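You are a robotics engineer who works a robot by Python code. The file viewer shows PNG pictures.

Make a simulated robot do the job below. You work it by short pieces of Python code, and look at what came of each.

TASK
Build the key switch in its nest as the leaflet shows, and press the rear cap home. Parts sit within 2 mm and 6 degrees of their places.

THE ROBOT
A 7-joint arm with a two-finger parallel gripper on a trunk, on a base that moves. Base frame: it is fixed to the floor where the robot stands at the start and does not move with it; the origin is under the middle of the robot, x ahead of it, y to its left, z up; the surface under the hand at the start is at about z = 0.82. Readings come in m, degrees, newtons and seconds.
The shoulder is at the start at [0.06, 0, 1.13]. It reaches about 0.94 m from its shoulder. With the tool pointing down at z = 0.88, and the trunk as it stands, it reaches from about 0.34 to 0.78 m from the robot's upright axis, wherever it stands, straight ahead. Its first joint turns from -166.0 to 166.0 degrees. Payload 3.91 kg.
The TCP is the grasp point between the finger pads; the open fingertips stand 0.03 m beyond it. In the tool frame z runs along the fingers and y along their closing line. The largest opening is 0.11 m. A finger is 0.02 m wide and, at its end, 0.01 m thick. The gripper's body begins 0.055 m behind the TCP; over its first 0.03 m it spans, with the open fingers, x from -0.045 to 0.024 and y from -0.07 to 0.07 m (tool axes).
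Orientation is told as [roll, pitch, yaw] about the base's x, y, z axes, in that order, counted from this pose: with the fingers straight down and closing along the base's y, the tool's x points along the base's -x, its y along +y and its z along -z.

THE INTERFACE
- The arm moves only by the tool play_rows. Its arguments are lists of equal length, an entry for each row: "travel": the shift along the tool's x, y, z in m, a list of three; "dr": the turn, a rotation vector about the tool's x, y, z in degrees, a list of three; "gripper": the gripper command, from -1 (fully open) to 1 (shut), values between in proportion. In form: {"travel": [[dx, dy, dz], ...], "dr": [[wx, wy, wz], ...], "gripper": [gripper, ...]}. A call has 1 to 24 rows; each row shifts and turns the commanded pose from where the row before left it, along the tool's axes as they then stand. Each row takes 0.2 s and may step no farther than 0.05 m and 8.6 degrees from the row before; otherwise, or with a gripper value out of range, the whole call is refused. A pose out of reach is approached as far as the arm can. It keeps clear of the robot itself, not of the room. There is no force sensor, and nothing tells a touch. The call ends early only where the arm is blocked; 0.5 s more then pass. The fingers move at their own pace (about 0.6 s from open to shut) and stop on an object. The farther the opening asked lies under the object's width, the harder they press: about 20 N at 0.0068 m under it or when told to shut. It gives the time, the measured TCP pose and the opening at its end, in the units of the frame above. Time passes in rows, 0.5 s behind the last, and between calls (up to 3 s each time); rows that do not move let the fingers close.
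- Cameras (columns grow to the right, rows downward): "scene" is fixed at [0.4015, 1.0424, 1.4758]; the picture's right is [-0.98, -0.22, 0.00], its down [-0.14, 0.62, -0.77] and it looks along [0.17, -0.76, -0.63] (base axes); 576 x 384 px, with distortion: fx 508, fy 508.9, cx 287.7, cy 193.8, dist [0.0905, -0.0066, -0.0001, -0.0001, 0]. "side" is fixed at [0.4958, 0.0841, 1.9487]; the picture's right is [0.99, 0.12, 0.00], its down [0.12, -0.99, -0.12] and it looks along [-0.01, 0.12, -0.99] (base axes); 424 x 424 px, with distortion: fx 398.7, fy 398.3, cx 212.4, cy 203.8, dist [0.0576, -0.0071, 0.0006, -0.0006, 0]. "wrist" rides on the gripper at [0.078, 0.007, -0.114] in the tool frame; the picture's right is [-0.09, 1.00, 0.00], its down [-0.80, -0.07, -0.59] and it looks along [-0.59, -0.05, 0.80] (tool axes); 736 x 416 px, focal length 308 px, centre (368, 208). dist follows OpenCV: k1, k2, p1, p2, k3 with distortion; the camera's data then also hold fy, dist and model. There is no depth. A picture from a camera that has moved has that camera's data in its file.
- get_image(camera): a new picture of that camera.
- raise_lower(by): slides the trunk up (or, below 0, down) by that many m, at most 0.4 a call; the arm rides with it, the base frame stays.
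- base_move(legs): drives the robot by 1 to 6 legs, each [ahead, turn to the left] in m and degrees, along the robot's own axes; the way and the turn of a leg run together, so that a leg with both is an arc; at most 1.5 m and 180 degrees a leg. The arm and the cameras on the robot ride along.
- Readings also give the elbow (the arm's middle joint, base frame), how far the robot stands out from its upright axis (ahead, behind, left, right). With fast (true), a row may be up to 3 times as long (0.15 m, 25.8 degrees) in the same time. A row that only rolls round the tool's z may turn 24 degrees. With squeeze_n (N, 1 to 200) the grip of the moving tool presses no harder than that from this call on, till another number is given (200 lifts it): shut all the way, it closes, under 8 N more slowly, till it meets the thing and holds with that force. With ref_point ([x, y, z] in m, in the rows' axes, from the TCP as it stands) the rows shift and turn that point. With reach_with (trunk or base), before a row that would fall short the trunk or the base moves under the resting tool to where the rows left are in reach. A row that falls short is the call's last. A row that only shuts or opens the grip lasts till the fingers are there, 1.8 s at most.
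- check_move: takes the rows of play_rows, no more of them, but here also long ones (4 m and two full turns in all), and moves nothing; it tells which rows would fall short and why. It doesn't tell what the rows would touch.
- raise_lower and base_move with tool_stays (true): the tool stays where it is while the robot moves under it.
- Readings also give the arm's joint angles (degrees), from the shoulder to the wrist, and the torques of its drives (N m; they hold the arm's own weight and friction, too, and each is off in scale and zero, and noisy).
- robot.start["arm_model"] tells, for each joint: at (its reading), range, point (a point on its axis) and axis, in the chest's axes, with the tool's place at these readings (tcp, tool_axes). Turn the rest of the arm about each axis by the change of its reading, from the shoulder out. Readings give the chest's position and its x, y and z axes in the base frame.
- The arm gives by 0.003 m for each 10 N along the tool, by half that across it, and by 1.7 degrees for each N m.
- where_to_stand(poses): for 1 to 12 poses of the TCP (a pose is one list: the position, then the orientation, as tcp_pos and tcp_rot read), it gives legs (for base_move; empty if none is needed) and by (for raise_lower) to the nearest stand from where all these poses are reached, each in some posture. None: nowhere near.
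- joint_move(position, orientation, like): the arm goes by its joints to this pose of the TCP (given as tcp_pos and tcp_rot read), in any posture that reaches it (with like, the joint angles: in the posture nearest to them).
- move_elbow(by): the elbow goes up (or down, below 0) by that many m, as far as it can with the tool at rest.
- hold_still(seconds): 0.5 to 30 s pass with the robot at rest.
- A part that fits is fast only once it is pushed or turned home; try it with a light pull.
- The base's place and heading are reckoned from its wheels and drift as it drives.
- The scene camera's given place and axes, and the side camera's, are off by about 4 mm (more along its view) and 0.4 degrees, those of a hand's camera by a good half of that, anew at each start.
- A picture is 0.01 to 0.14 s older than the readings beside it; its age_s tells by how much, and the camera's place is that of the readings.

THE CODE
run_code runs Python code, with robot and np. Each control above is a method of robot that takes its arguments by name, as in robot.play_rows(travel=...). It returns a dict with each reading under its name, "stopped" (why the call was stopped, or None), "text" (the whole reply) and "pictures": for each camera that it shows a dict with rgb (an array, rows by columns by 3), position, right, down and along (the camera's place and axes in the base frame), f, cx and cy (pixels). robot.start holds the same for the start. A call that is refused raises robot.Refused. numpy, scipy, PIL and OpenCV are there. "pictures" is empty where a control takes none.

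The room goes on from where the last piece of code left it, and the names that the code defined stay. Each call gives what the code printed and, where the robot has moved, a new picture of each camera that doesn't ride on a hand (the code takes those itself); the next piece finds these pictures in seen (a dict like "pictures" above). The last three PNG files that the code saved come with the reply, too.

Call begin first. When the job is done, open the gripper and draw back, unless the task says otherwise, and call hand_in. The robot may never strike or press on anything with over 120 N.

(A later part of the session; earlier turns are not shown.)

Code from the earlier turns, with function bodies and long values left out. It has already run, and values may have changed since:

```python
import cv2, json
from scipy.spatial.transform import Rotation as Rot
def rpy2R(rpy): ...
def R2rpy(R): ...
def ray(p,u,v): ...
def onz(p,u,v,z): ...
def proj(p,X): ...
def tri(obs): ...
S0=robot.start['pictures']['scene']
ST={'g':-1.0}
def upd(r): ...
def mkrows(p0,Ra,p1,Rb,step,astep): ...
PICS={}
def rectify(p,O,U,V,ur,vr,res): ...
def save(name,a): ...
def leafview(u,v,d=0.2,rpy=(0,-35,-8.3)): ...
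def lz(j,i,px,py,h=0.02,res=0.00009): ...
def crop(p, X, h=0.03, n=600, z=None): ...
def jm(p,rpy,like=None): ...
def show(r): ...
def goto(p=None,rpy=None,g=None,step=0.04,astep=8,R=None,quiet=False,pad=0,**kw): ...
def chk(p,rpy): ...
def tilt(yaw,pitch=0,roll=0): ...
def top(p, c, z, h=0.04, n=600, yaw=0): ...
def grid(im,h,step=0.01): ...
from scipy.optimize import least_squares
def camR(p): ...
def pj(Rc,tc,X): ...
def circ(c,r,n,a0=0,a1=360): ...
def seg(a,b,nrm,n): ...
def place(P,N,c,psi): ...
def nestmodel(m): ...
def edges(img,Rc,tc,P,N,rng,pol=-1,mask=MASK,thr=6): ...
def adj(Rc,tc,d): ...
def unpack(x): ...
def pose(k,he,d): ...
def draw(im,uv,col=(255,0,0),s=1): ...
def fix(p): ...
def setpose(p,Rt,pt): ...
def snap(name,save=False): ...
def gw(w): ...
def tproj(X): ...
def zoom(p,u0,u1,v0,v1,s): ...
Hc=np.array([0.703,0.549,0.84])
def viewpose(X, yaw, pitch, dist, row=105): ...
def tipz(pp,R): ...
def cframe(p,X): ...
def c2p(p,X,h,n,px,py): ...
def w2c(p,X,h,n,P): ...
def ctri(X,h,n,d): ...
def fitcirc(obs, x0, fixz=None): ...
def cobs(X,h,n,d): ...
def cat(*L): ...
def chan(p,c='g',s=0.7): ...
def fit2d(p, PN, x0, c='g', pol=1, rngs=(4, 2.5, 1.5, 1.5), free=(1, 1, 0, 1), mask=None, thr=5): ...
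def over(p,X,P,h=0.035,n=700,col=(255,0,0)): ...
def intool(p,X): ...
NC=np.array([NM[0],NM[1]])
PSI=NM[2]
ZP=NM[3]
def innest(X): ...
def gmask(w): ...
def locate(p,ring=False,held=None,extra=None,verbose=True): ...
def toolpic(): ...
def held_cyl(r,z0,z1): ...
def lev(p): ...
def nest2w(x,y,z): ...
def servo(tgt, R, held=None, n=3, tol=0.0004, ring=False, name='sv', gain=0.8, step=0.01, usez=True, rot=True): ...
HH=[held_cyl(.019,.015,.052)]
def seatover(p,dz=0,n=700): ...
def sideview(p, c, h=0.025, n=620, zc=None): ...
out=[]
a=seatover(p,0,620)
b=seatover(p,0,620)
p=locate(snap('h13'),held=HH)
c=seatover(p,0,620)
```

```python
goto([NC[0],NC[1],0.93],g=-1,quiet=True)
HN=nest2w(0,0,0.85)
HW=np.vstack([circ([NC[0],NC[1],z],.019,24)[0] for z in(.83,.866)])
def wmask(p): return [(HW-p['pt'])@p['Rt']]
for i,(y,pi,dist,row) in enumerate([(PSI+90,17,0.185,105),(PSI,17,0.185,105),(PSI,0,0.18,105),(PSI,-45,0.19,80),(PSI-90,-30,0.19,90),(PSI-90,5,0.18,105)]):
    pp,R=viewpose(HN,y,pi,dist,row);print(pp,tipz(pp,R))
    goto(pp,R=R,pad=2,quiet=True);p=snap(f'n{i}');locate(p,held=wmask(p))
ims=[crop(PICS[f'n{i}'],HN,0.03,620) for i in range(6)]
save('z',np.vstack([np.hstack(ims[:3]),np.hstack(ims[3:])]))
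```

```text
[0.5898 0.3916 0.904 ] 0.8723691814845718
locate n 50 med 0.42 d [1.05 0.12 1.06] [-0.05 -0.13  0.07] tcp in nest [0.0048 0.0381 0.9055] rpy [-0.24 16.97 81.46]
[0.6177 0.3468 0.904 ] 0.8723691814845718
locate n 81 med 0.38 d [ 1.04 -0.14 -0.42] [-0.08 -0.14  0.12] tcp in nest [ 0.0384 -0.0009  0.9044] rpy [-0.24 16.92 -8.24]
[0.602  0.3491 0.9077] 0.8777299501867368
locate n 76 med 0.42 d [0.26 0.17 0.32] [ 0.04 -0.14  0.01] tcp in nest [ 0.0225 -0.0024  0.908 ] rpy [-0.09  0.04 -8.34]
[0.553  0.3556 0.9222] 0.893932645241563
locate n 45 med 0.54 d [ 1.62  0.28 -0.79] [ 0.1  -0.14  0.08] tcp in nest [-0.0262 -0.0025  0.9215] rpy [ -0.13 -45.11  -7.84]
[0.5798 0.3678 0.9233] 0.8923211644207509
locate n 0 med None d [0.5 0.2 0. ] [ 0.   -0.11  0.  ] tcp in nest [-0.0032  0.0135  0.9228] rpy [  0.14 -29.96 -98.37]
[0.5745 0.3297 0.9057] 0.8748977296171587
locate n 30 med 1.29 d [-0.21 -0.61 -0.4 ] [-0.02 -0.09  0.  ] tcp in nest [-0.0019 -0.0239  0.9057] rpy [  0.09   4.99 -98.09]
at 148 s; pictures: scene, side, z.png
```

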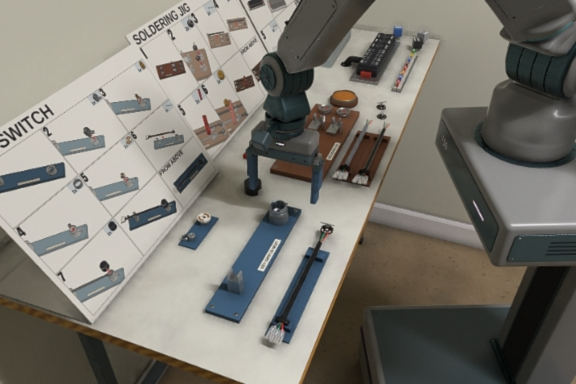

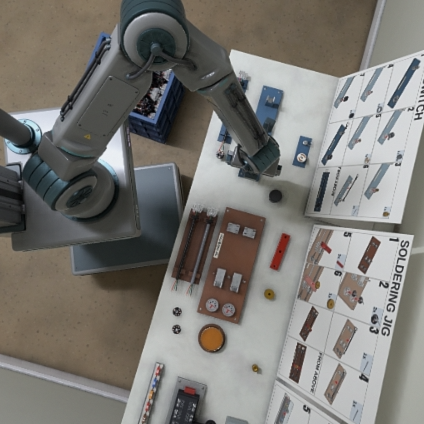

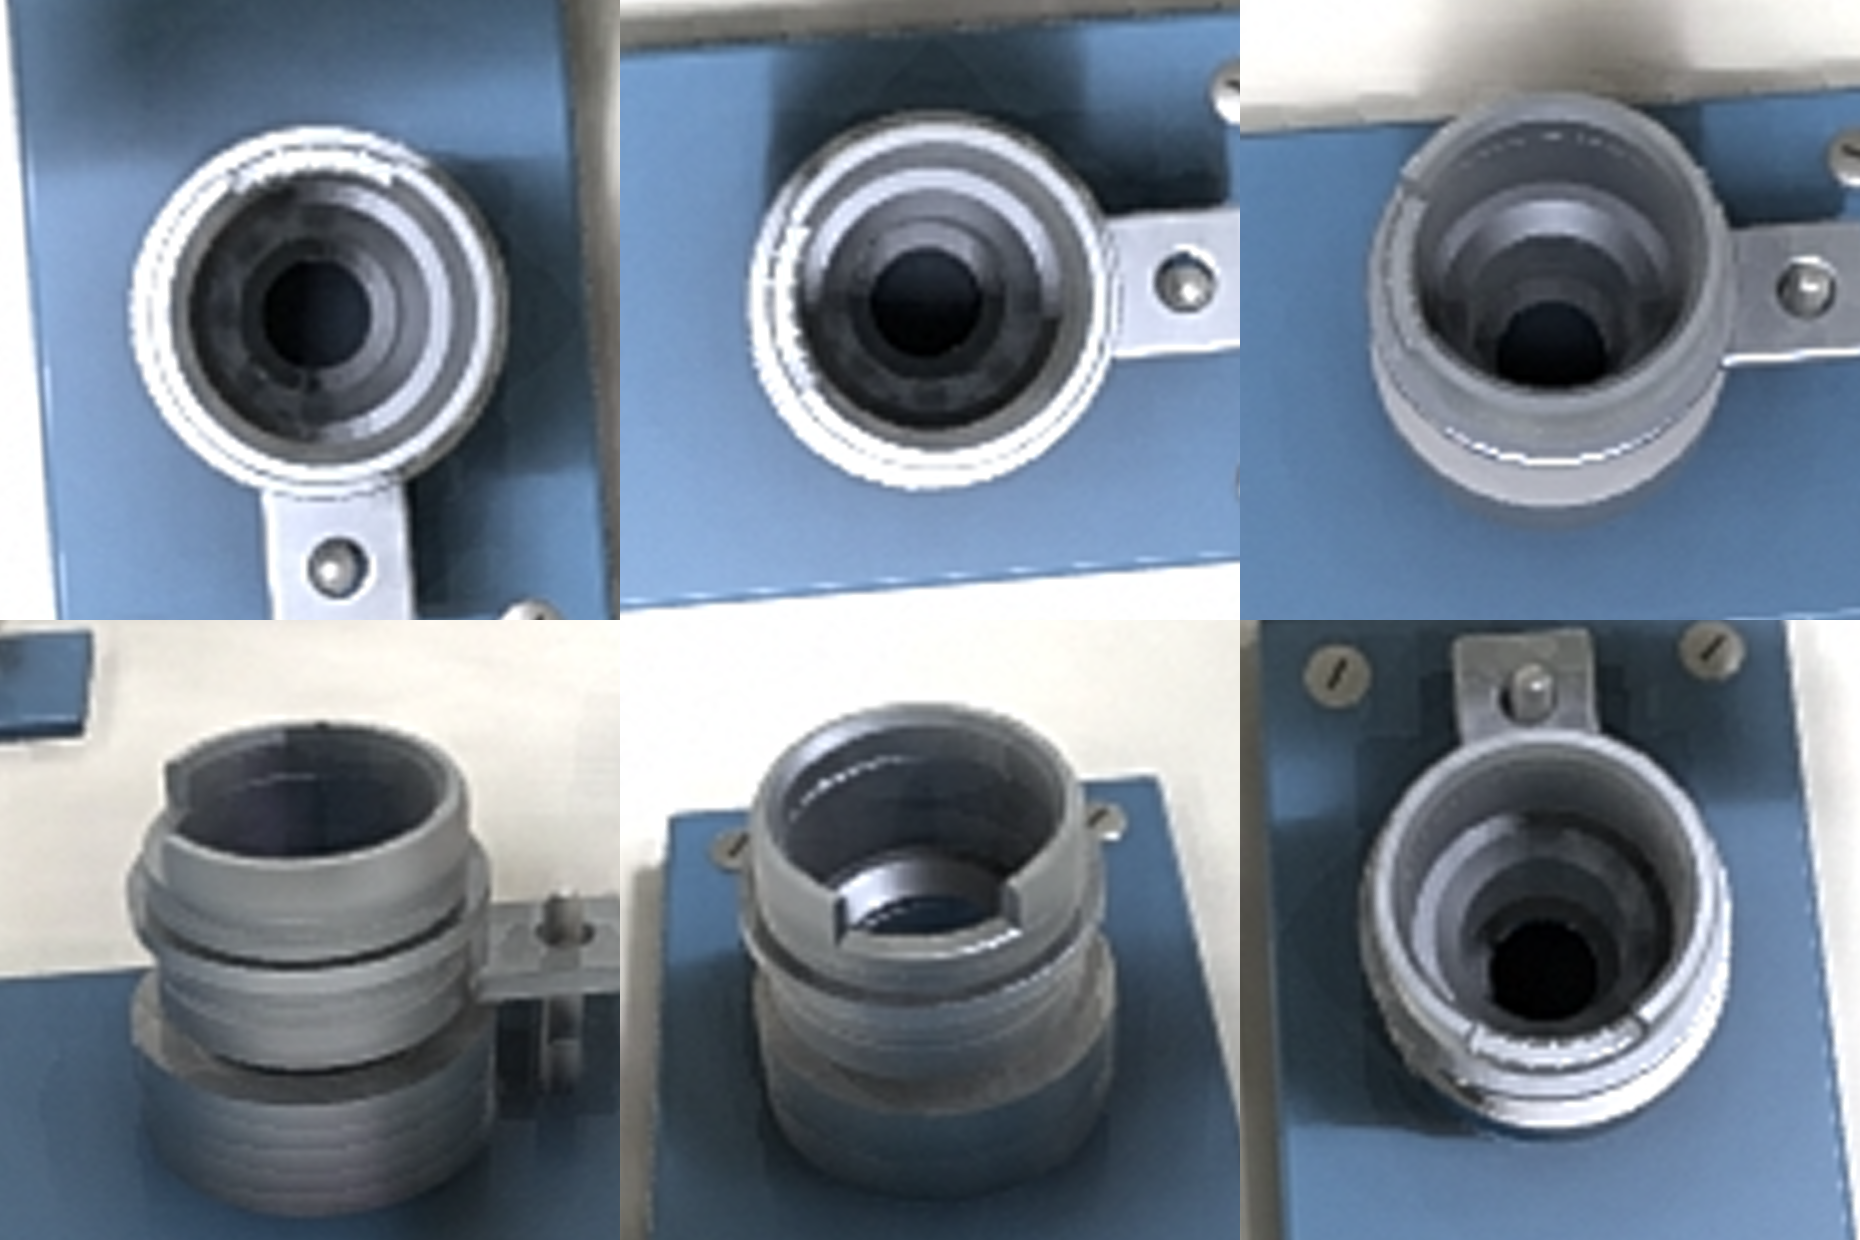

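```python
C={'rim_in':{'n0':[(172,312),(478,312),(325,463)],'n1':[(310,135),(462,290),(310,440)],'n2':[(458,245),(318,388)],'n3':[(315,109),(305,236),(447,165)],'n5':[(160,285),(460,275),(308,128)]},
'rim_out':{'n2':[(318,95)],'n3':[(315,102),(466,170)],'n5':[(306,109),(140,280),(478,270)],'n1':[(310,122)],'n0':[(494,312)]},
'hole':{'n0':[(262,313),(371,313),(316,260),(316,368)],'n1':[(251,302),(360,302),(305,248),(305,357)],'n2':[(313,300),(257,355),(368,355)],'n5':[(302,300),(248,350),(357,350),(302,400)]}}
for k,v in C.items():
    x,e=fitcirc(cobs(HN,.03,620,v),[NC[0],NC[1],0.86,0.013]);print(k,innest([x[0],x[1],x[2]]),x[3],e)
def rz(k1,a,k2,b):
    # radius and height of a circle about the nest axis from its far point in two views
    def f(x):
        o=[]
        for k,v in((k1,a),(k2,b)):
            o_,d=ray(PICS[k],*c2p(PICS[k],HN,.03,620,*v));o.append((np.linalg.norm((o_+d*(x[1]-o_[2])/d[2])[:2]-NC)-x[0])*1e3)
        return o
    return least_squares(f,[0.01,0.845],x_scale=1e-3).x
print('funnel out',rz('n1',(305,170),'n2',(313,184)),rz('n1',(305,170),'n4',(300,228)))
print('funnel in',rz('n1',(305,192),'n2',(313,235)),rz('n1',(305,192),'n4',(303,275)))
print('floor',rz('n1',(305,225),'n2',(313,277)))
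ims=[np.clip((crop(PICS[k],HN,0.02,620)/255.)**0.55*255,0,255).astype(np.uint8) for k in['n0','n1','n2']]
save('z',np.hstack(ims))
```

```text
rim_in [ 0.0011 -0.0002  0.8648] 0.013314493705704606 [ 0.33  0.32  0.38  1.04 -0.35 -0.48 -0.21 -0.43 -0.51 -0.44  0.13 -0.85  1.    0.06  0.  ]
rim_out [0.0006 0.0001 0.8645] 0.015452451170920447 [ 0.11 -0.04 -0.06  0.03 -0.76  0.01  0.57  0.14  0.  ]
hole [ 0.0009 -0.0003  0.8317] 0.005767423510246256 [-0.08  0.13 -0.05 -0.    0.05  0.02  0.12 -0.06  0.19 -0.    0.27 -0.47 -0.27  0.33 -0.17 -0.03]
funnel out [0.0137 0.8483] [0.0137 0.8484]
funnel in [0.0124 0.837 ] [0.0119 0.8435]
floor [0.0092 0.8325]
at 148 s; pictures: z.png
```

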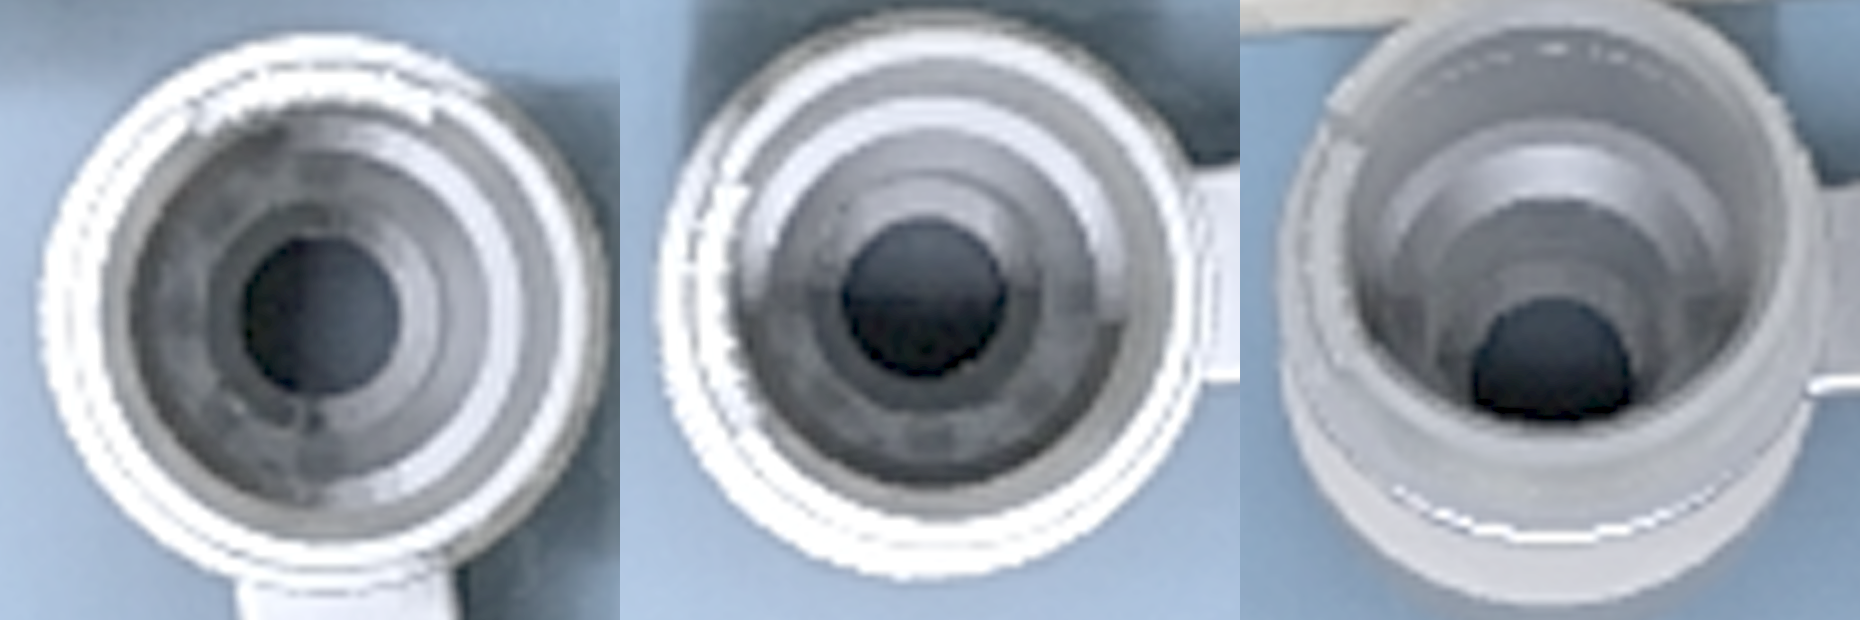

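```python
goto([NC[0],NC[1],0.93],R=tilt(PSI),quiet=True)
goto([NC[0],NC[1],0.915],R=tilt(PSI+90),g=gw(0.05),quiet=True)
ST['off']=np.array([-.001,0,-0.0005])
p=servo(nest2w(0.0005,0.0,0.882),tilt(PSI+90),held=HH,n=4,tol=0.0003)
goto(g=1,pad=6,squeeze_n=6);p=locate(snap('x'),held=HH)
goto(g=gw(0.05),pad=3)
goto(ST['cp']+[0,0,0.04],step=0.015,quiet=True)
goto(g=-1,quiet=True)
for i,(y,pi,dist,row) in enumerate([(PSI+90,17,0.185,105),(PSI,17,0.185,105)]):
    pp,R=viewpose(HN,y,pi,dist,row)
    goto(pp,R=R,pad=2,quiet=True);p=snap(f'n{i}b');locate(p,held=wmask(p))
def housing_xy(p):
    x,q=fit2d(p,circ([0,0,0],.00577,48),[NC[0],NC[1],0.8317,0],pol=1,free=(1,1,0,0),rngs=(2.5,1.5,1),thr=2);return innest(x[:3])*1e3,q
for k in['n0','n1','n0b','n1b']: print(k,housing_xy(PICS[k]))
goto([0.60,0.2,0.98],R=tilt(-8.6),quiet=True)
Pc=np.array([0.644,-0.196,0.834])
goto([0.64,-0.19,0.98],R=tilt(-20),quiet=True)
pp,R=viewpose(Pc,-20,0,0.19,105);goto(pp,R=R,pad=2);p=snap('p0')
save('z',zoom(p,150,590,0,240,4))
```

```text
servo 0 err nest mm [-0.59 -0.96  0.  ] rot [ 0.26  0.07 -0.26] off [-1.   0.  -0.5] w 0.05
servo 1 err nest mm [ 0.37 -0.69  1.29] rot [ 0.28  0.07 -0.28] off [-1.6 -0.7 -0.5] w 0.05
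servo 2 err nest mm [-0.15  0.43 -0.68] rot [-0.19 -0.09  0.3 ] off [-1.4 -1.3  0.5] w 0.05
servo 3 err nest mm [-0.15  0.39  0.44] rot [-0.21 -0.11  0.27] off [-1.4 -0.9 -0. ] w 0.05
t 160.8 pos [0.5805, 0.3549, 0.8819] rot [0.1, -0.2, 81.5] err [ 0.1  0.7 -0.1] [0.02 0.16 0.4 ] w 0.0349 stop None q [-10.5, 40.0, -6.9, 118.2, 12.3, 22.5, -72.8] tq [-0.58, -13.46, -1.02, -2.85, 0.05, 0.0, -0.03]
locate n 32 med 0.66 d [ 1.25  0.46 -0.27] [-0.04 -0.08 -0.02] tcp in nest [ 0.0006 -0.0001  0.8819] rpy [ 0.08 -0.16 81.45]
t 162.0 pos [0.5805, 0.355, 0.8818] rot [0.1, -0.2, 81.5] err [ 0.1  0.8 -0.2] [0.02 0.16 0.4 ] w 0.0495 stop None q [-10.5, 40.0, -6.9, 118.2, 12.3, 22.5, -72.8] tq [-0.64, -13.59, -1.0, -2.67, 0.05, -0.01, -0.04]
locate n 48 med 0.55 d [ 1.31  0.13 -0.52] [ 0.01 -0.13  0.01] tcp in nest [0.0053 0.0379 0.9033] rpy [-0.21 17.37 81.68]
locate n 76 med 0.38 d [0.75 0.63 0.16] [-0.01 -0.1   0.06] tcp in nest [ 0.0391 -0.0018  0.9046] rpy [-0.34 17.11 -8.61]
n0 (array([  0.994 ,  -0.3823, 831.7   ]), (48, 48, 0.1))
n1 (array([  1.0535,  -0.2953, 831.7   ]), (48, 48, 0.17))
n0b (array([  0.3759,  -0.3469, 831.7   ]), (48, 48, 0.06))
n1b (array([  0.4449,  -0.2804, 831.7   ]), (48, 48, 0.11))
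t 173.1 pos [0.6616, -0.2039, 0.9045] rot [-0.2, -0.3, -20.0] err [1.4 0.9 3.2] [-0.29 -0.21 -0.  ] w 0.1098 stop None q [35.7, 64.1, -36.1, 69.8, 38.7, 57.6, -41.7] tq [-0.65, -18.43, -4.62, -3.99, 0.11, -0.1, -0.08]
at 173 s; pictures: scene, side, z.png
```

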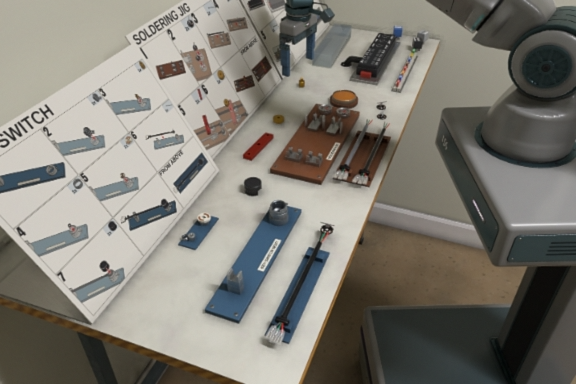

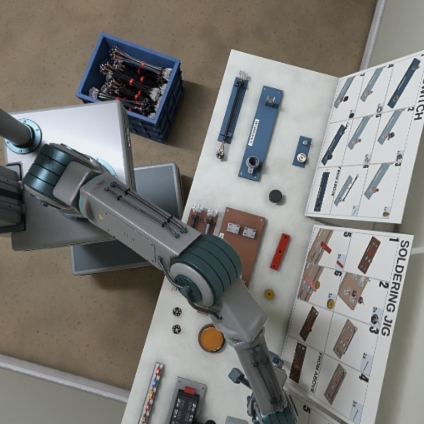

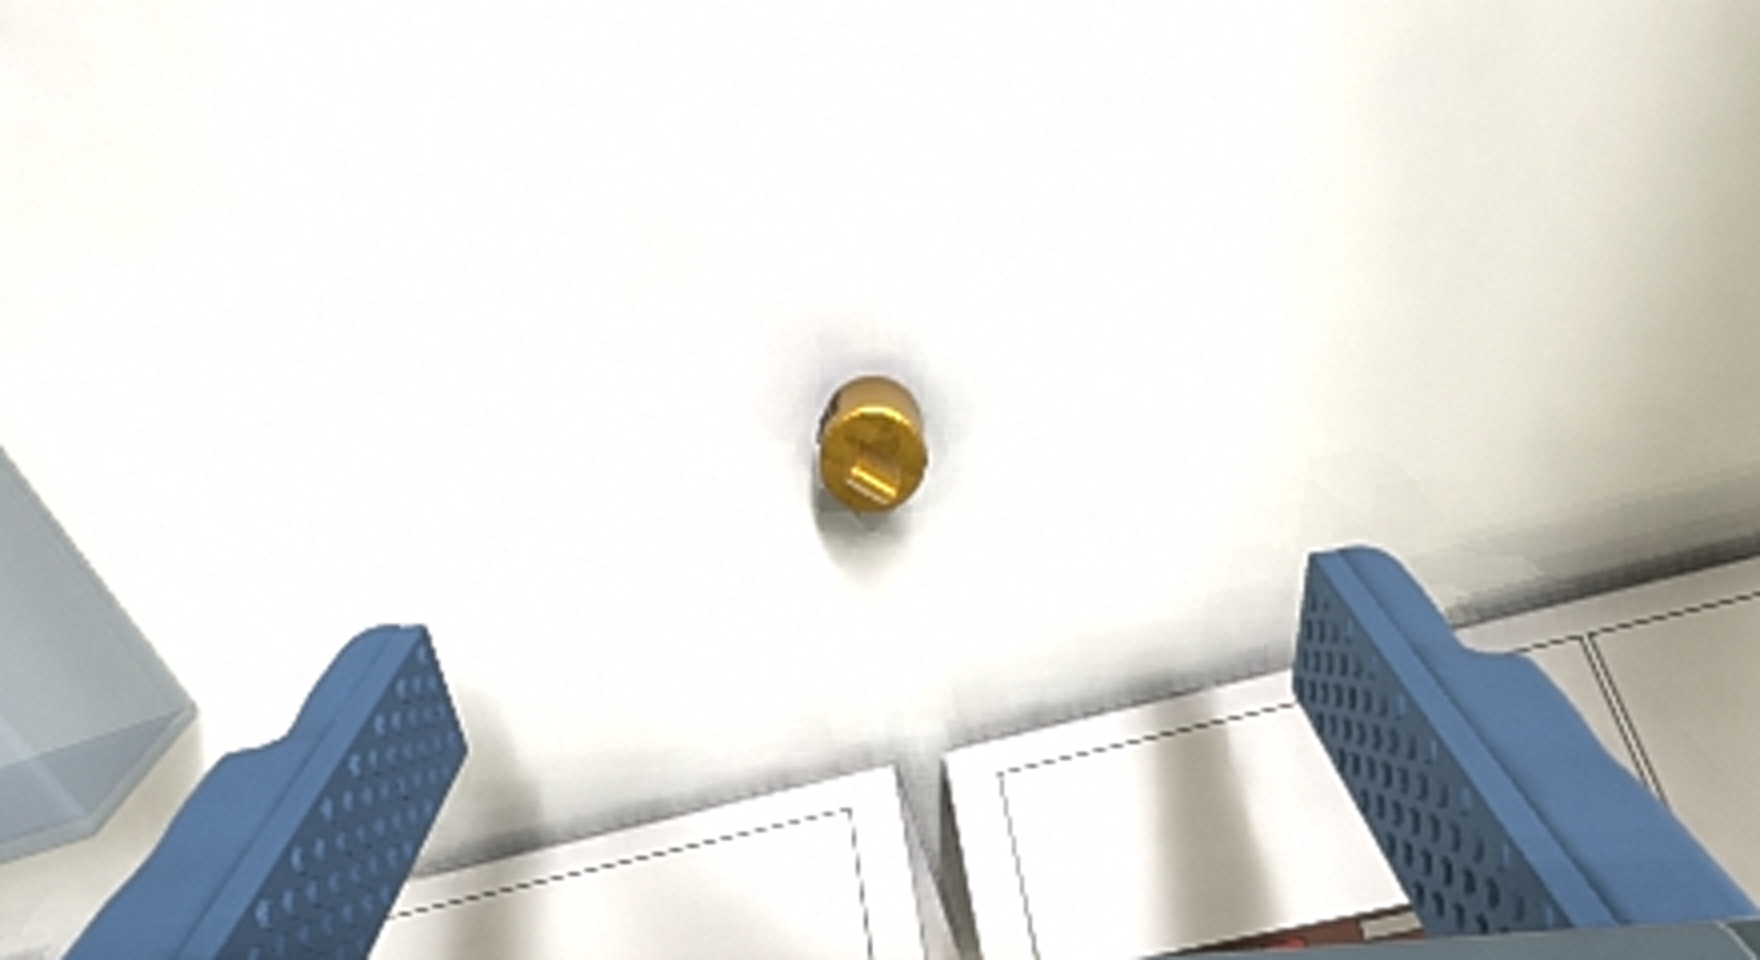

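```python
p=PICS['p0']
for uv in[(420,915),(893,765),(945,750),(1760,535)]: print(onz(p,150+uv[0]/4,uv[1]/4,0.8214))
goto(g=gw(0.04),quiet=True)
for i,(y,pi,dist,row) in enumerate([(-20,-35,0.18,100),(-70,-35,0.18,100),(-70,0,0.18,100),(40,0,0.18,100),(40,-35,0.18,100)]):
    pp,R=viewpose(Pc,y,pi,dist,row);print(pp,tipz(pp,R))
    goto(pp,R=R,pad=2,quiet=True);p=snap(f'p{i+1}')
show(ST['r'])
ims=[crop(PICS[f'p{i}'],Pc,0.02,600) for i in range(6)]
save('z',np.vstack([np.hstack(ims[:3]),np.hstack(ims[3:])]))
```

```text
[ 0.7039 -0.3265  0.8214]
[ 0.7109 -0.2215  0.8214]
[ 0.7119 -0.2112  0.8214]
[ 0.7295 -0.0706  0.8214]
[ 0.6297 -0.1942  0.8956] 0.865255752852808
[ 0.6361 -0.1839  0.8956] 0.865255752852808
[ 0.6491 -0.2194  0.8925] 0.8625119263786353
[ 0.6643 -0.1832  0.8925] 0.8625119263786353
[ 0.6353 -0.2075  0.8956] 0.865255752852808
t 188.2 pos [0.6228, -0.1919, 0.8981] rot [-0.3, -34.9, -9.7] err [-12.5  15.6   2.5] [ -0.27   0.03 -49.87] w 0.0407 stop None q [112.5, 98.6, 87.5, 103.3, 70.0, -56.1, -160.9] tq [-0.87, -14.47, 9.56, 0.94, -0.03, 0.54, -0.07]
at 188 s; pictures: scene, side, z.png
```

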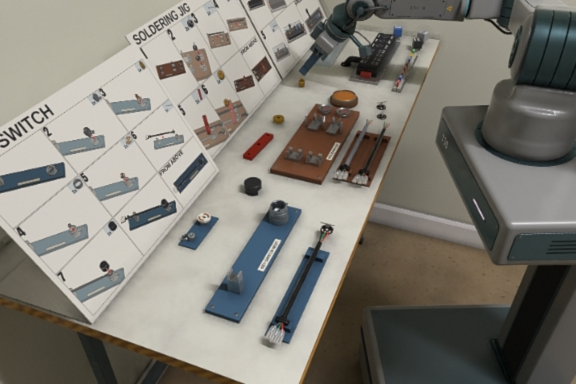

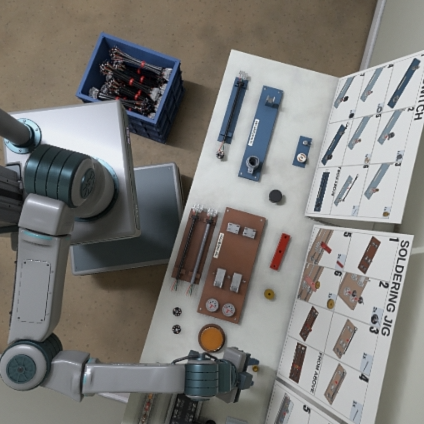

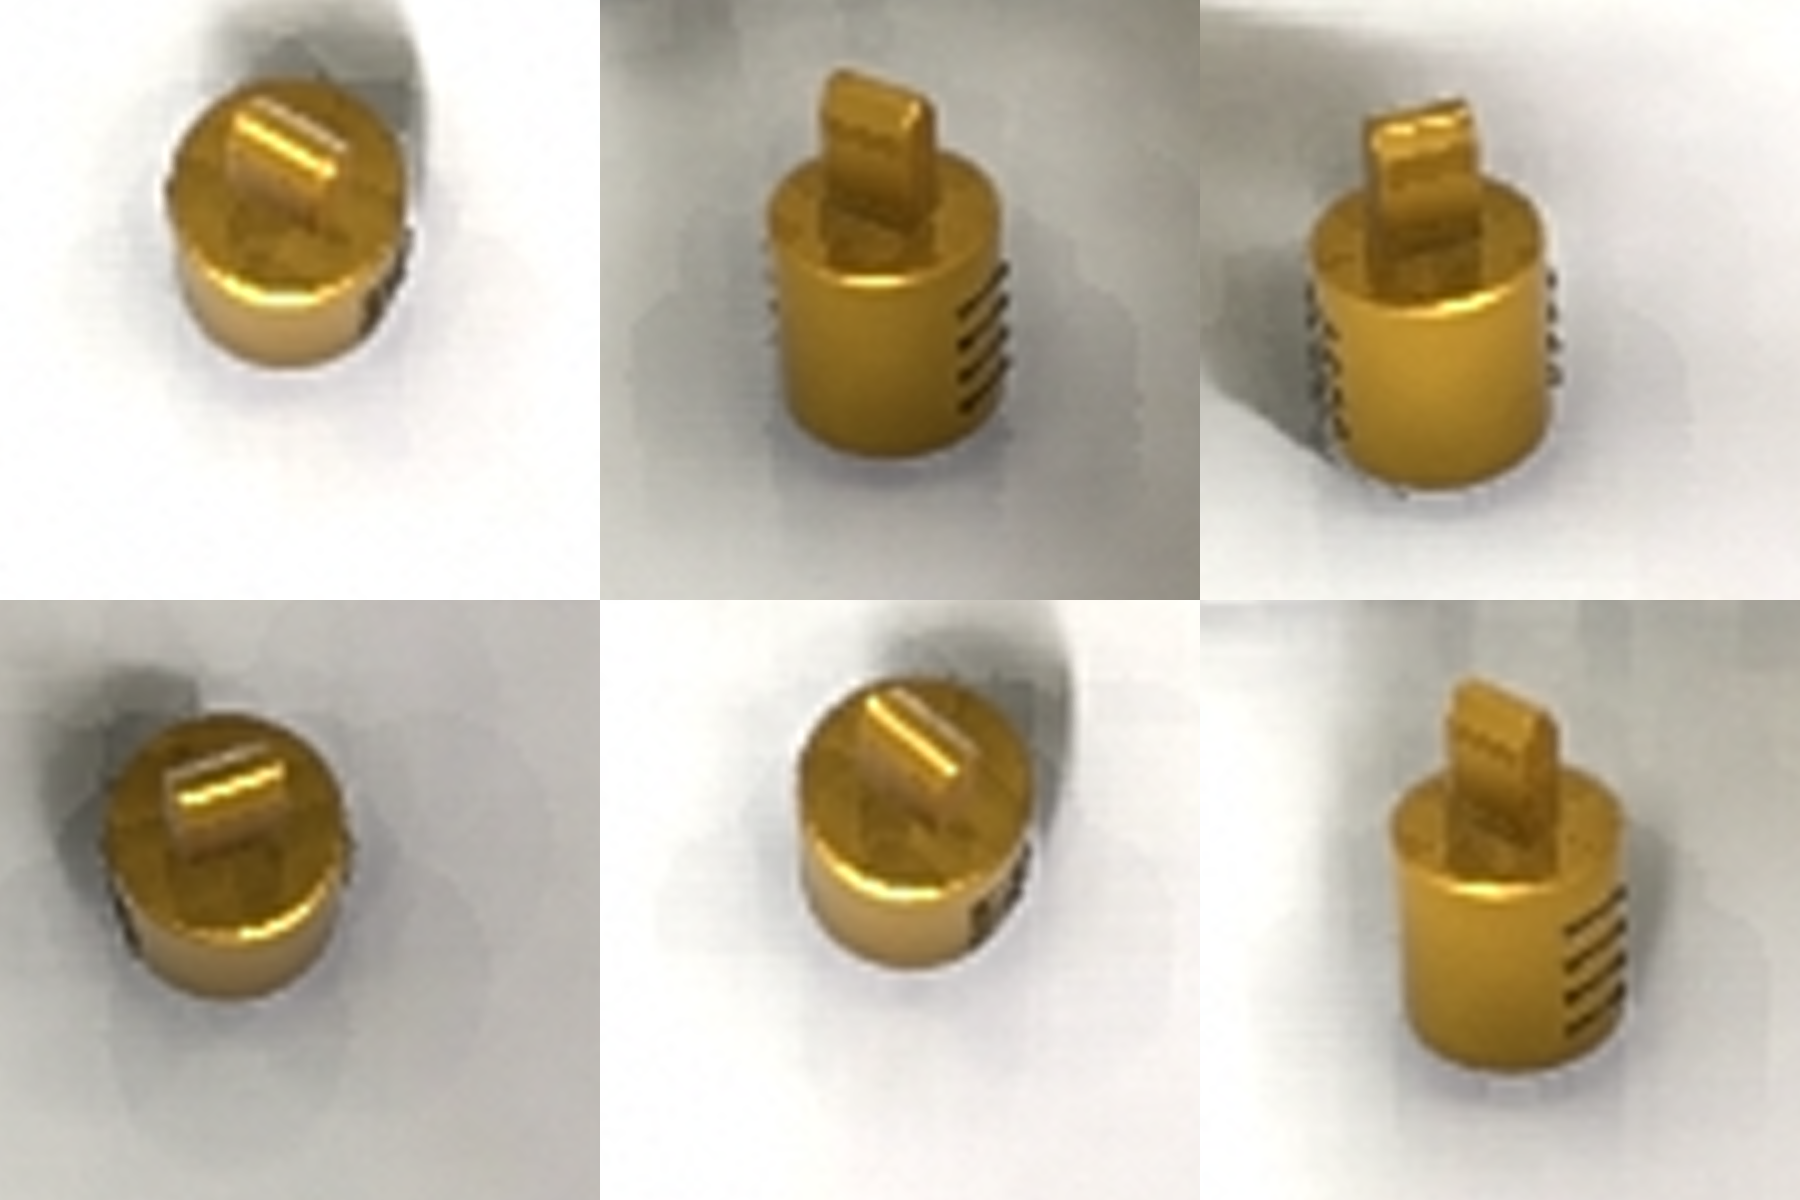

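```python
print(ST['r']['text'])
for k in ['p1','p2','p3','p4','p5']: print(k,PICS[k]['q'],PICS[k]['tcp'],R2rpy(PICS[k]['R']).round(1))
ST['cp']=ST['p'].copy();ST['cR']=ST['R'].copy()
T,D_=mkrows(ST['cp'],ST['cR'],ST['cp']+[-0.02,0,0.1],ST['cR'],0.025,8)
print(robot.check_move(travel=T,dr=D_,gripper=[ST['g']]*len(T))['text'])
save('z',np.hstack([cv2.resize(q['rgb'][0:130,270:460],None,fx=5,fy=5,interpolation=cv2.INTER_CUBIC) for q in(S0,seen['scene'])]))
```

```text
time: 188.2
tcp_pos: [0.6228, -0.1919, 0.8981]
tcp_rot: [-0.3, -34.9, -9.7]
width: 0.0407
joint angles: [112.5, 98.6, 87.5, 103.3, 70.0, -56.1, -160.9]
joint torques: [-0.87, -14.47, 9.56, 0.94, -0.03, 0.54, -0.07]
elbow: [0.1571, -0.1691, 1.0758]
joints allow a turn about the tool's z of: [340.0, -10.0]
trunk travel left (down, up): [-0.575, 0.035]
robot x, y, heading: [0.113, 0.189, 14.8]
stands out: [0.433, 0.252, 0.258, 0.549]
chest position: [0.1106, 0.1916, 1.1324]
chest axes: [[0.9667, 0.2558, 0.0001], [-0.2558, 0.9667, 0.0001], [-0.0001, -0.0001, 1.0]]
p1 [59.9, 47.8, -0.7, 104.0, 104.6, 15.6, -126.6] [ 0.6322 -0.1933  0.8974] [ -0.1 -34.8 -19.4]
p2 [26.1, 53.0, -29.4, 102.4, 156.8, -2.3, -111.7] [ 0.6388 -0.1832  0.8977] [  0.1 -35.1 -69.8]
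p3 [70.2, 62.9, 26.7, 68.5, 150.6, -55.1, -134.9] [ 0.6524 -0.2194  0.8949] [ -0.1   0.  -69.7]
p4 [88.1, 89.6, 85.6, 71.2, 91.6, -86.1, -172.2] [ 0.661  -0.1987  0.8929] [ -0.2   0.1 -10. ]
p5 [112.5, 98.6, 87.5, 103.3, 70.0, -56.1, -160.9] [ 0.6228 -0.1919  0.8981] [ -0.3 -34.9  -9.7]
every row is in reach
at 188 s; pictures: scene, side, z.png
```

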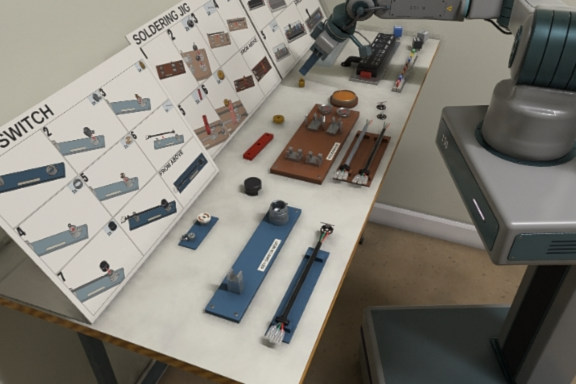

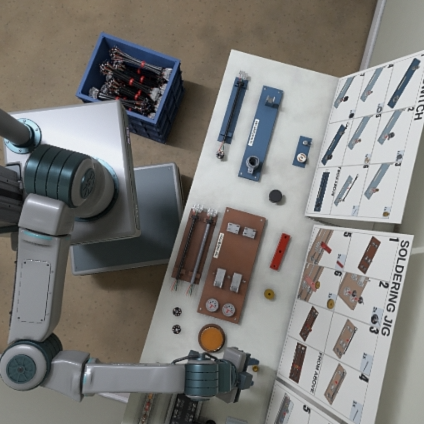

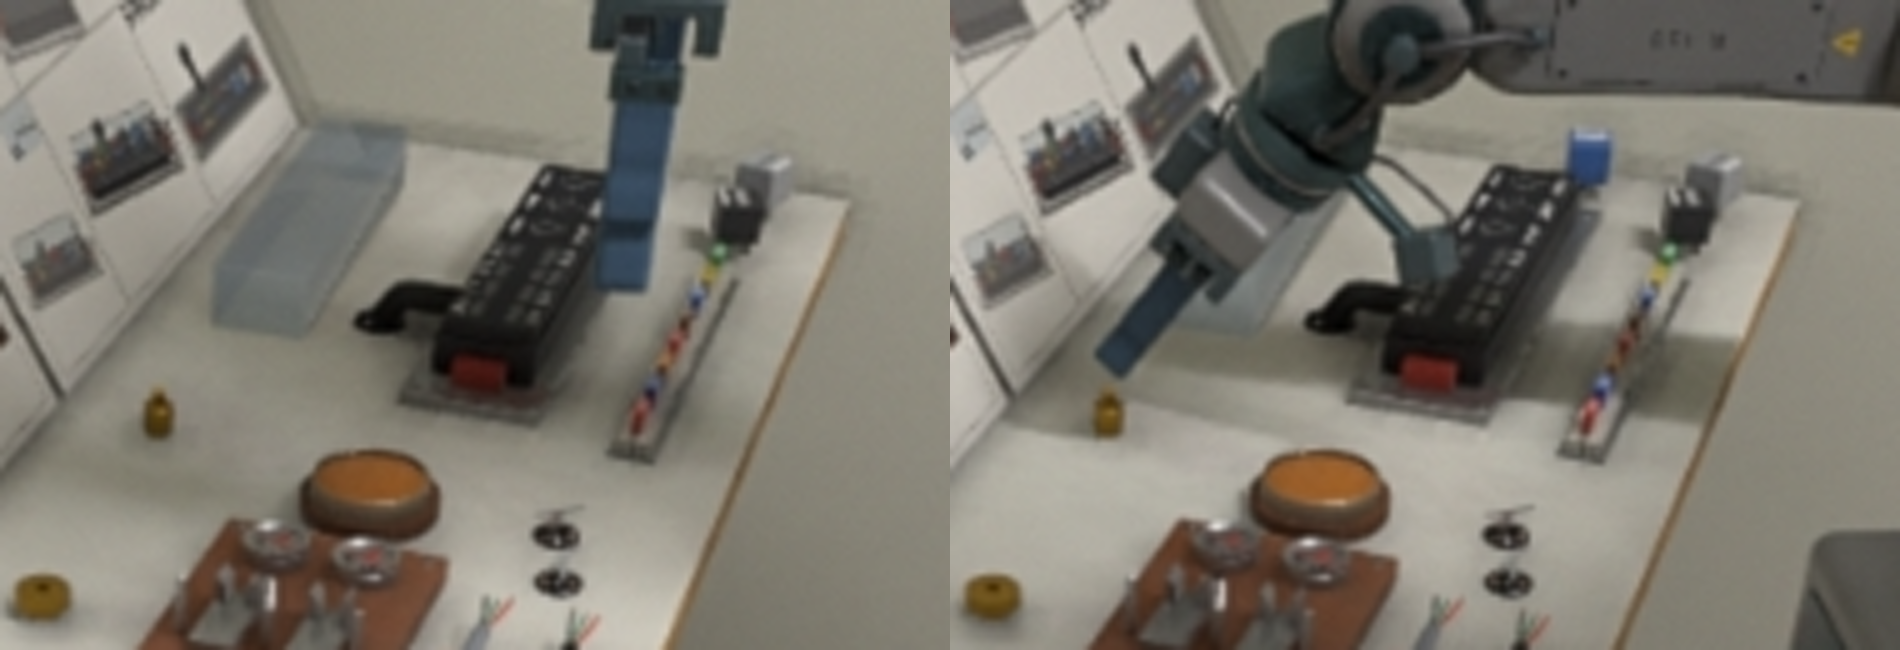

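```python
_goto=goto
def goto(*a,lim=0.008,**k):
    r=_goto(*a,**k)
    e=np.linalg.norm(ST['p']-ST['cp']);er=np.degrees(Rot.from_matrix(ST['R']@ST['cR'].T).magnitude())
    if e>lim or er>3:
        print(r['text']);raise RuntimeError(f'off target {e} {er}')
    if r['joint angles'][5]<5: print('WARN q6',r['joint angles'])
    return r
goto(ST['cp']+[-0.02,0,0.1],step=0.025)
goto([0.52,-0.15,1.08],step=0.03)
jm([0.52,-0.15,1.08],[0,0,-40],like=[55,20,0,110,0,50,0])
print(ST['r']['text'])
```

```text
t 189.6 pos [0.6023, -0.1918, 0.9967] rot [-0.4, -34.9, -9.7] err [-0.5  0.1 -1.4] [-0.08  0.01 -0.06] w 0.0407 stop None q [115.3, 90.5, 95.2, 107.0, 80.2, -61.8, -161.3] tq [-0.86, -13.67, 9.4, 0.06, -0.08, 0.66, -0.08]
WARN q6 [115.3, 90.5, 95.2, 107.0, 80.2, -61.8, -161.3]
t 191.2 pos [0.518, -0.1495, 1.0781] rot [-0.4, -34.9, -9.7] err [-2.   0.5 -1.9] [-0.08  0.01 -0.06] w 0.0407 stop None q [127.0, 84.3, 105.4, 121.0, 90.1, -67.6, -158.0] tq [-0.34, -11.85, 8.49, -0.99, -0.07, 0.68, -0.08]
WARN q6 [127.0, 84.3, 105.4, 121.0, 90.1, -67.6, -158.0]
t 197.6 pos [0.5198, -0.1506, 1.081] rot [-0.1, 0.1, -40.0] err [-0.2 -0.6  1. ] [-0.01  0.14  0.  ] w 0.0407 stop None q [59.0, 25.0, -1.6, 100.7, 0.6, 54.4, -5.9] tq [-0.27, -12.76, -0.53, -4.85, 0.07, 0.03, -0.07]
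time: 197.6
tcp_pos: [0.5198, -0.1506, 1.081]
tcp_rot: [-0.1, 0.1, -40.0]
width: 0.0407
joint angles: [59.0, 25.0, -1.6, 100.7, 0.6, 54.4, -5.9]
joint torques: [-0.27, -12.76, -0.53, -4.85, 0.07, 0.03, -0.07]
elbow: [0.3097, 0.0718, 1.4597]
trunk travel left (down, up): [-0.575, 0.035]
robot x, y, heading: [0.113, 0.189, 14.8]
stands out: [0.368, 0.252, 0.258, 0.493]
chest position: [0.1103, 0.1918, 1.1303]
chest axes: [[0.9667, 0.2558, 0.0001], [-0.2558, 0.9667, 0.0], [-0.0001, 0.0, 1.0]]
at 198 s; pictures: scene, side
```

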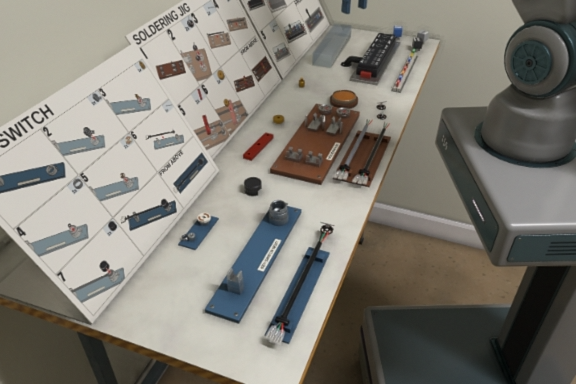

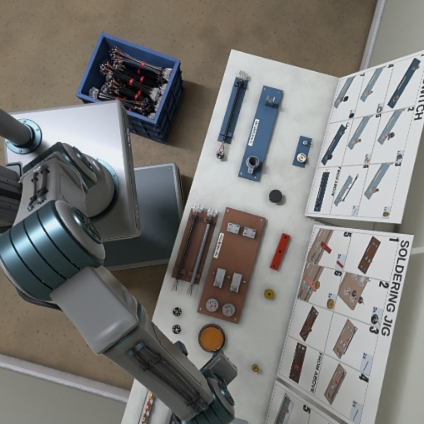

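```python
topc={'p0':[(172,195),(405,195),(288,77)],'p1':[(169,215),(401,215),(285,285)],'p2':[(110,240),(345,240),(228,315)],'p3':[(105,238),(347,238),(226,112)],'p4':[(200,185),(433,185),(316,77)],'p5':[(192,228),(426,228),(308,297)]}
print(fitcirc(cobs(Pc,.02,600,topc),[0.644,-0.196,0.838,0.0075]))
bot={'p0':[(284,367)],'p1':[(290,457),(183,385),(398,385)],'p2':[(235,490)],'p3':[(228,399)],'p4':[(312,368)],'p5':[(315,472),(205,405),(423,405)]}
print(fitcirc(cobs(Pc,.02,600,bot),[0.644,-0.196,0.822,0.0075]))
bt=ctri(Pc,.02,600,dict(p0=(289,135),p1=(280,88),p2=(220,115),p3=(222,172),p4=(319,129),p5=(303,98)));print(bt)
for k,(a,b) in {'p0':((243,108),(337,162)),'p3':((170,187),(277,158)),'p4':((277,98),(365,162))}.items():
    A=onz(PICS[k],*c2p(PICS[k],Pc,.02,600,*a),bt[0][2]);B=onz(PICS[k],*c2p(PICS[k],Pc,.02,600,*b),bt[0][2]);print(k,np.linalg.norm(A-B),np.degrees(np.arctan2(*(A-B)[[1,0]])))
def leafzoom(j,i,px,py,h):
    return lz(j,i,px,py,h=h,res=2*h/600)
save('z',np.hstack([leafzoom(0,2,1730,68,0.01),leafzoom(0,2,1498,222,0.01),leafzoom(1,1,1128,66,0.01)]))
```

```text
(array([ 0.6501, -0.1984,  0.8362,  0.0081]), array([ 0.05, -0.7 ,  0.49,  0.46, -0.82, -0.49, -0.55,  0.26, -0.06, -0.39,  0.25,  0.52, -0.62,  0.1 ,  0.64,  0.01, -0.11,  0.96, -0.  ]))
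(array([ 0.6511, -0.1983,  0.8199,  0.0078]), array([ 0.18, -0.31,  0.41, -0.45, -0.5 , -0.38,  0.  ,  0.83,  0.04,  0.17, -0.  ]))
(array([ 0.6503, -0.1985,  0.8464]), [0.5, 0.57, 0.66, 0.65, 0.48, 0.65])
p0 0.006975798665382108 33.715334484043325
p3 0.006984768667039791 31.581696977895355
p4 0.0070452214619072685 36.960632157399715
at 198 s; pictures: z.png
```

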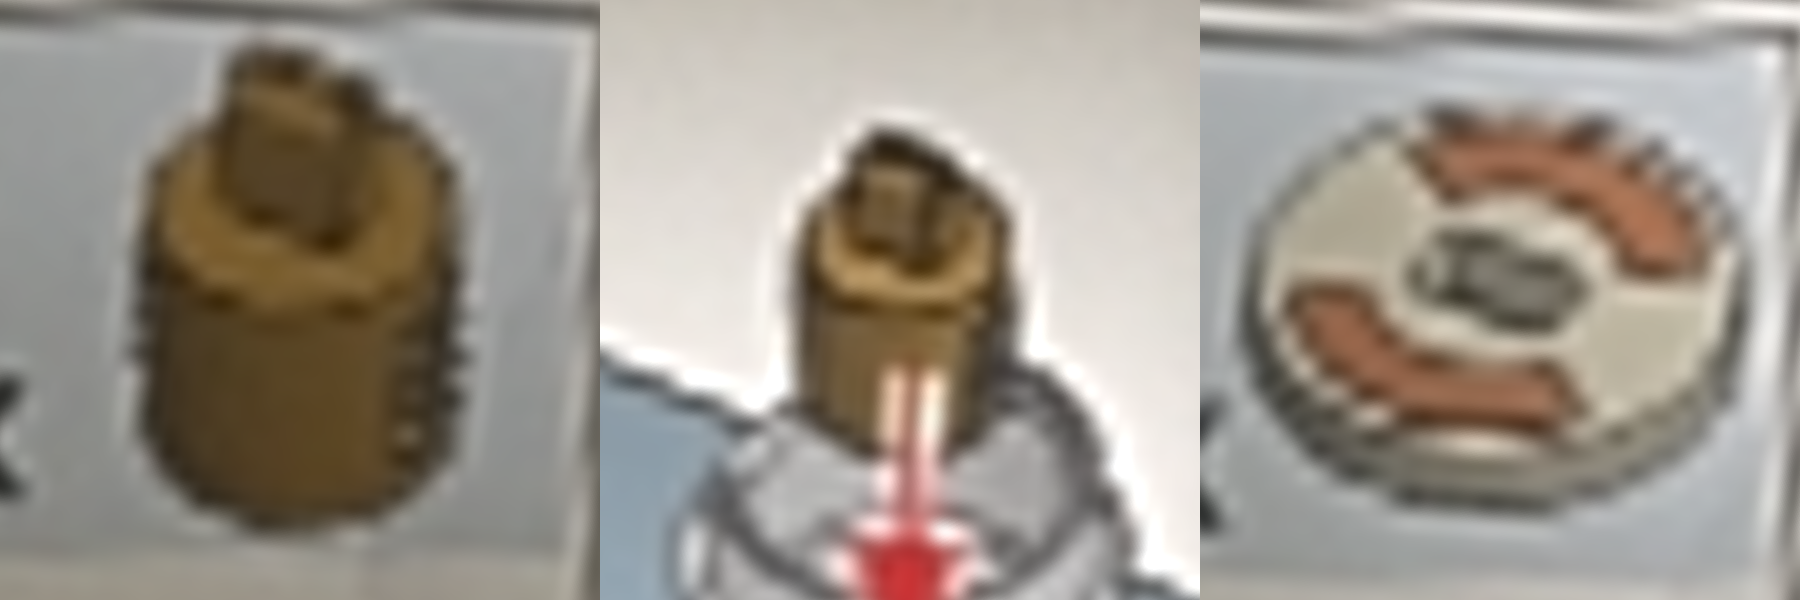

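```python
def plugmodel(yaw,z0=0):
    # arcs that show against the background for a camera behind the given heading
    return cat(circ([0,0,z0+.0160],.0079,20,yaw-75,yaw+75),circ([0,0,z0],.0078,20,yaw+110,yaw+250))
def blade(z0=0):
    return np.array([[x,y,z0+z] for x in np.linspace(-.0035,.0035,6) for y in(-.0015,.0015) for z in(.016,.025)])
PZ=0.8200;PY=34.
goto([0.63,-0.198,0.96],R=tilt(PY),g=gw(0.024),quiet=True)
goto([0.6503,-0.1984,0.90],step=0.02,quiet=True)
goto([0.6503,-0.1984,0.882],step=0.01,pad=2);p=snap('p6')
x,q=fit2d(p,plugmodel(PY),[0.6503,-0.1984,PZ,0],c='b',pol=1,free=(1,1,0,0),mask=gmask(p['w']));print(x,q,intool(p,x[:3]))
P=np.vstack([place(*plugmodel(PY),x[:3],0)[0],place(blade(),blade(),x[:3],PY)[0]])
save('z',np.hstack([over(p,x[:3]+[0,0,.014],P,h=0.02,n=800),top(p,x,PZ+0.0258,0.012,800,PY)]))
```

```text
t 202.4 pos [0.6517, -0.1982, 0.8814] rot [0.2, 0.1, 34.0] err [ 1.4  0.2 -0.6] [ 0.11  0.19 -0.  ] w 0.0247 stop None q [61.8, 60.0, 12.5, 72.5, -14.4, 49.2, -65.2] tq [-0.57, -18.56, 1.22, -4.41, 0.03, -0.09, -0.04]
[ 0.65   -0.1979  0.82    0.    ] (39, 40, 0.05) [0.0015 0.0014 0.0615]
at 202 s; pictures: scene, side, z.png
```

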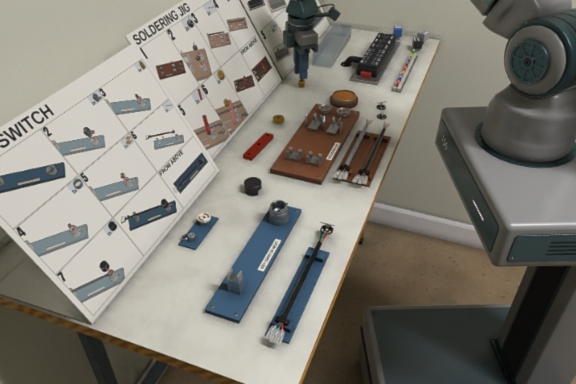

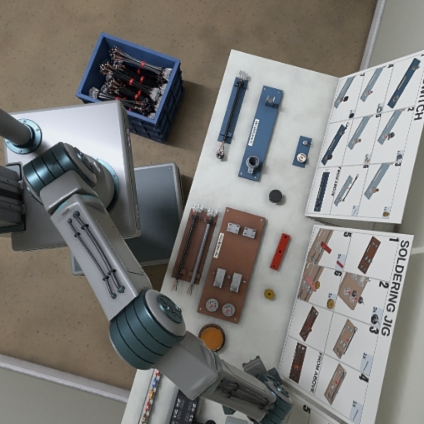

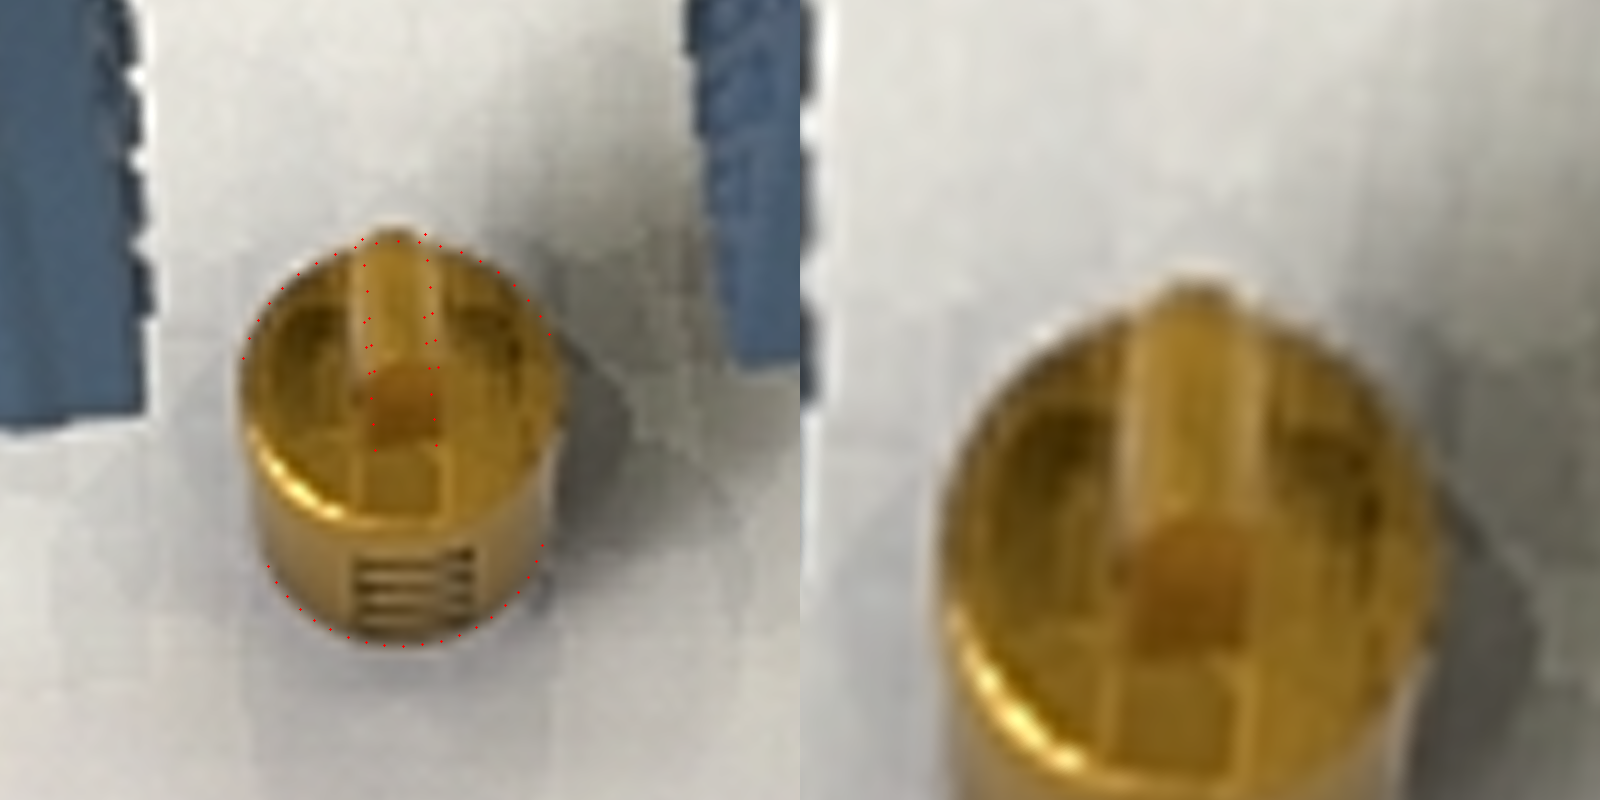

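```python
def align(fitfn,want,z,n=5,tol=(0.0005,0.0003),name='al',gain=0.8):
    # fitfn(p) -> world position of the part in this picture's frame
    for i in range(n):
        p=snap(name);X=fitfn(p);t=intool(p,X);e=t[:2]-np.array(want)
        ez=z-p['pt'][2]
        print('align',i,'part in tool mm',(t*1e3).round(2),'z err',round(ez*1e3,2))
        if (abs(e[0])<tol[0] and abs(e[1])<tol[1] and abs(ez)<0.0008) or i==n-1: break
        d=gain*(p['Rt']@np.array([e[0],e[1],0]));d[2]=ez*(1 if abs(ez)>0.003 else 0.6)
        goto(ST['cp']+d,step=0.004,pad=2,quiet=True)
    return p,X
def fplug(p):
    x,q=fit2d(p,plugmodel(PY),[0.6501,-0.1981,PZ,0],c='b',pol=1,free=(1,1,0,0),mask=gmask(p['w']));return x[:3]
p,X=align(fplug,(0,0.0005),0.8705,n=6)
P=np.vstack([place(*plugmodel(PY),X,0)[0],place(blade(),blade(),X,PY)[0]])
save('z',over(p,X+[0,0,.014],P,h=0.02,n=800))
```

```text
align 0 part in tool mm [ 1.47  1.37 61.45] z err -10.94
align 1 part in tool mm [-1.2   0.11 50.62] z err -0.12
align 2 part in tool mm [-0.37  0.76 50.96] z err -0.46
at 204 s; pictures: scene, side, z.png
```

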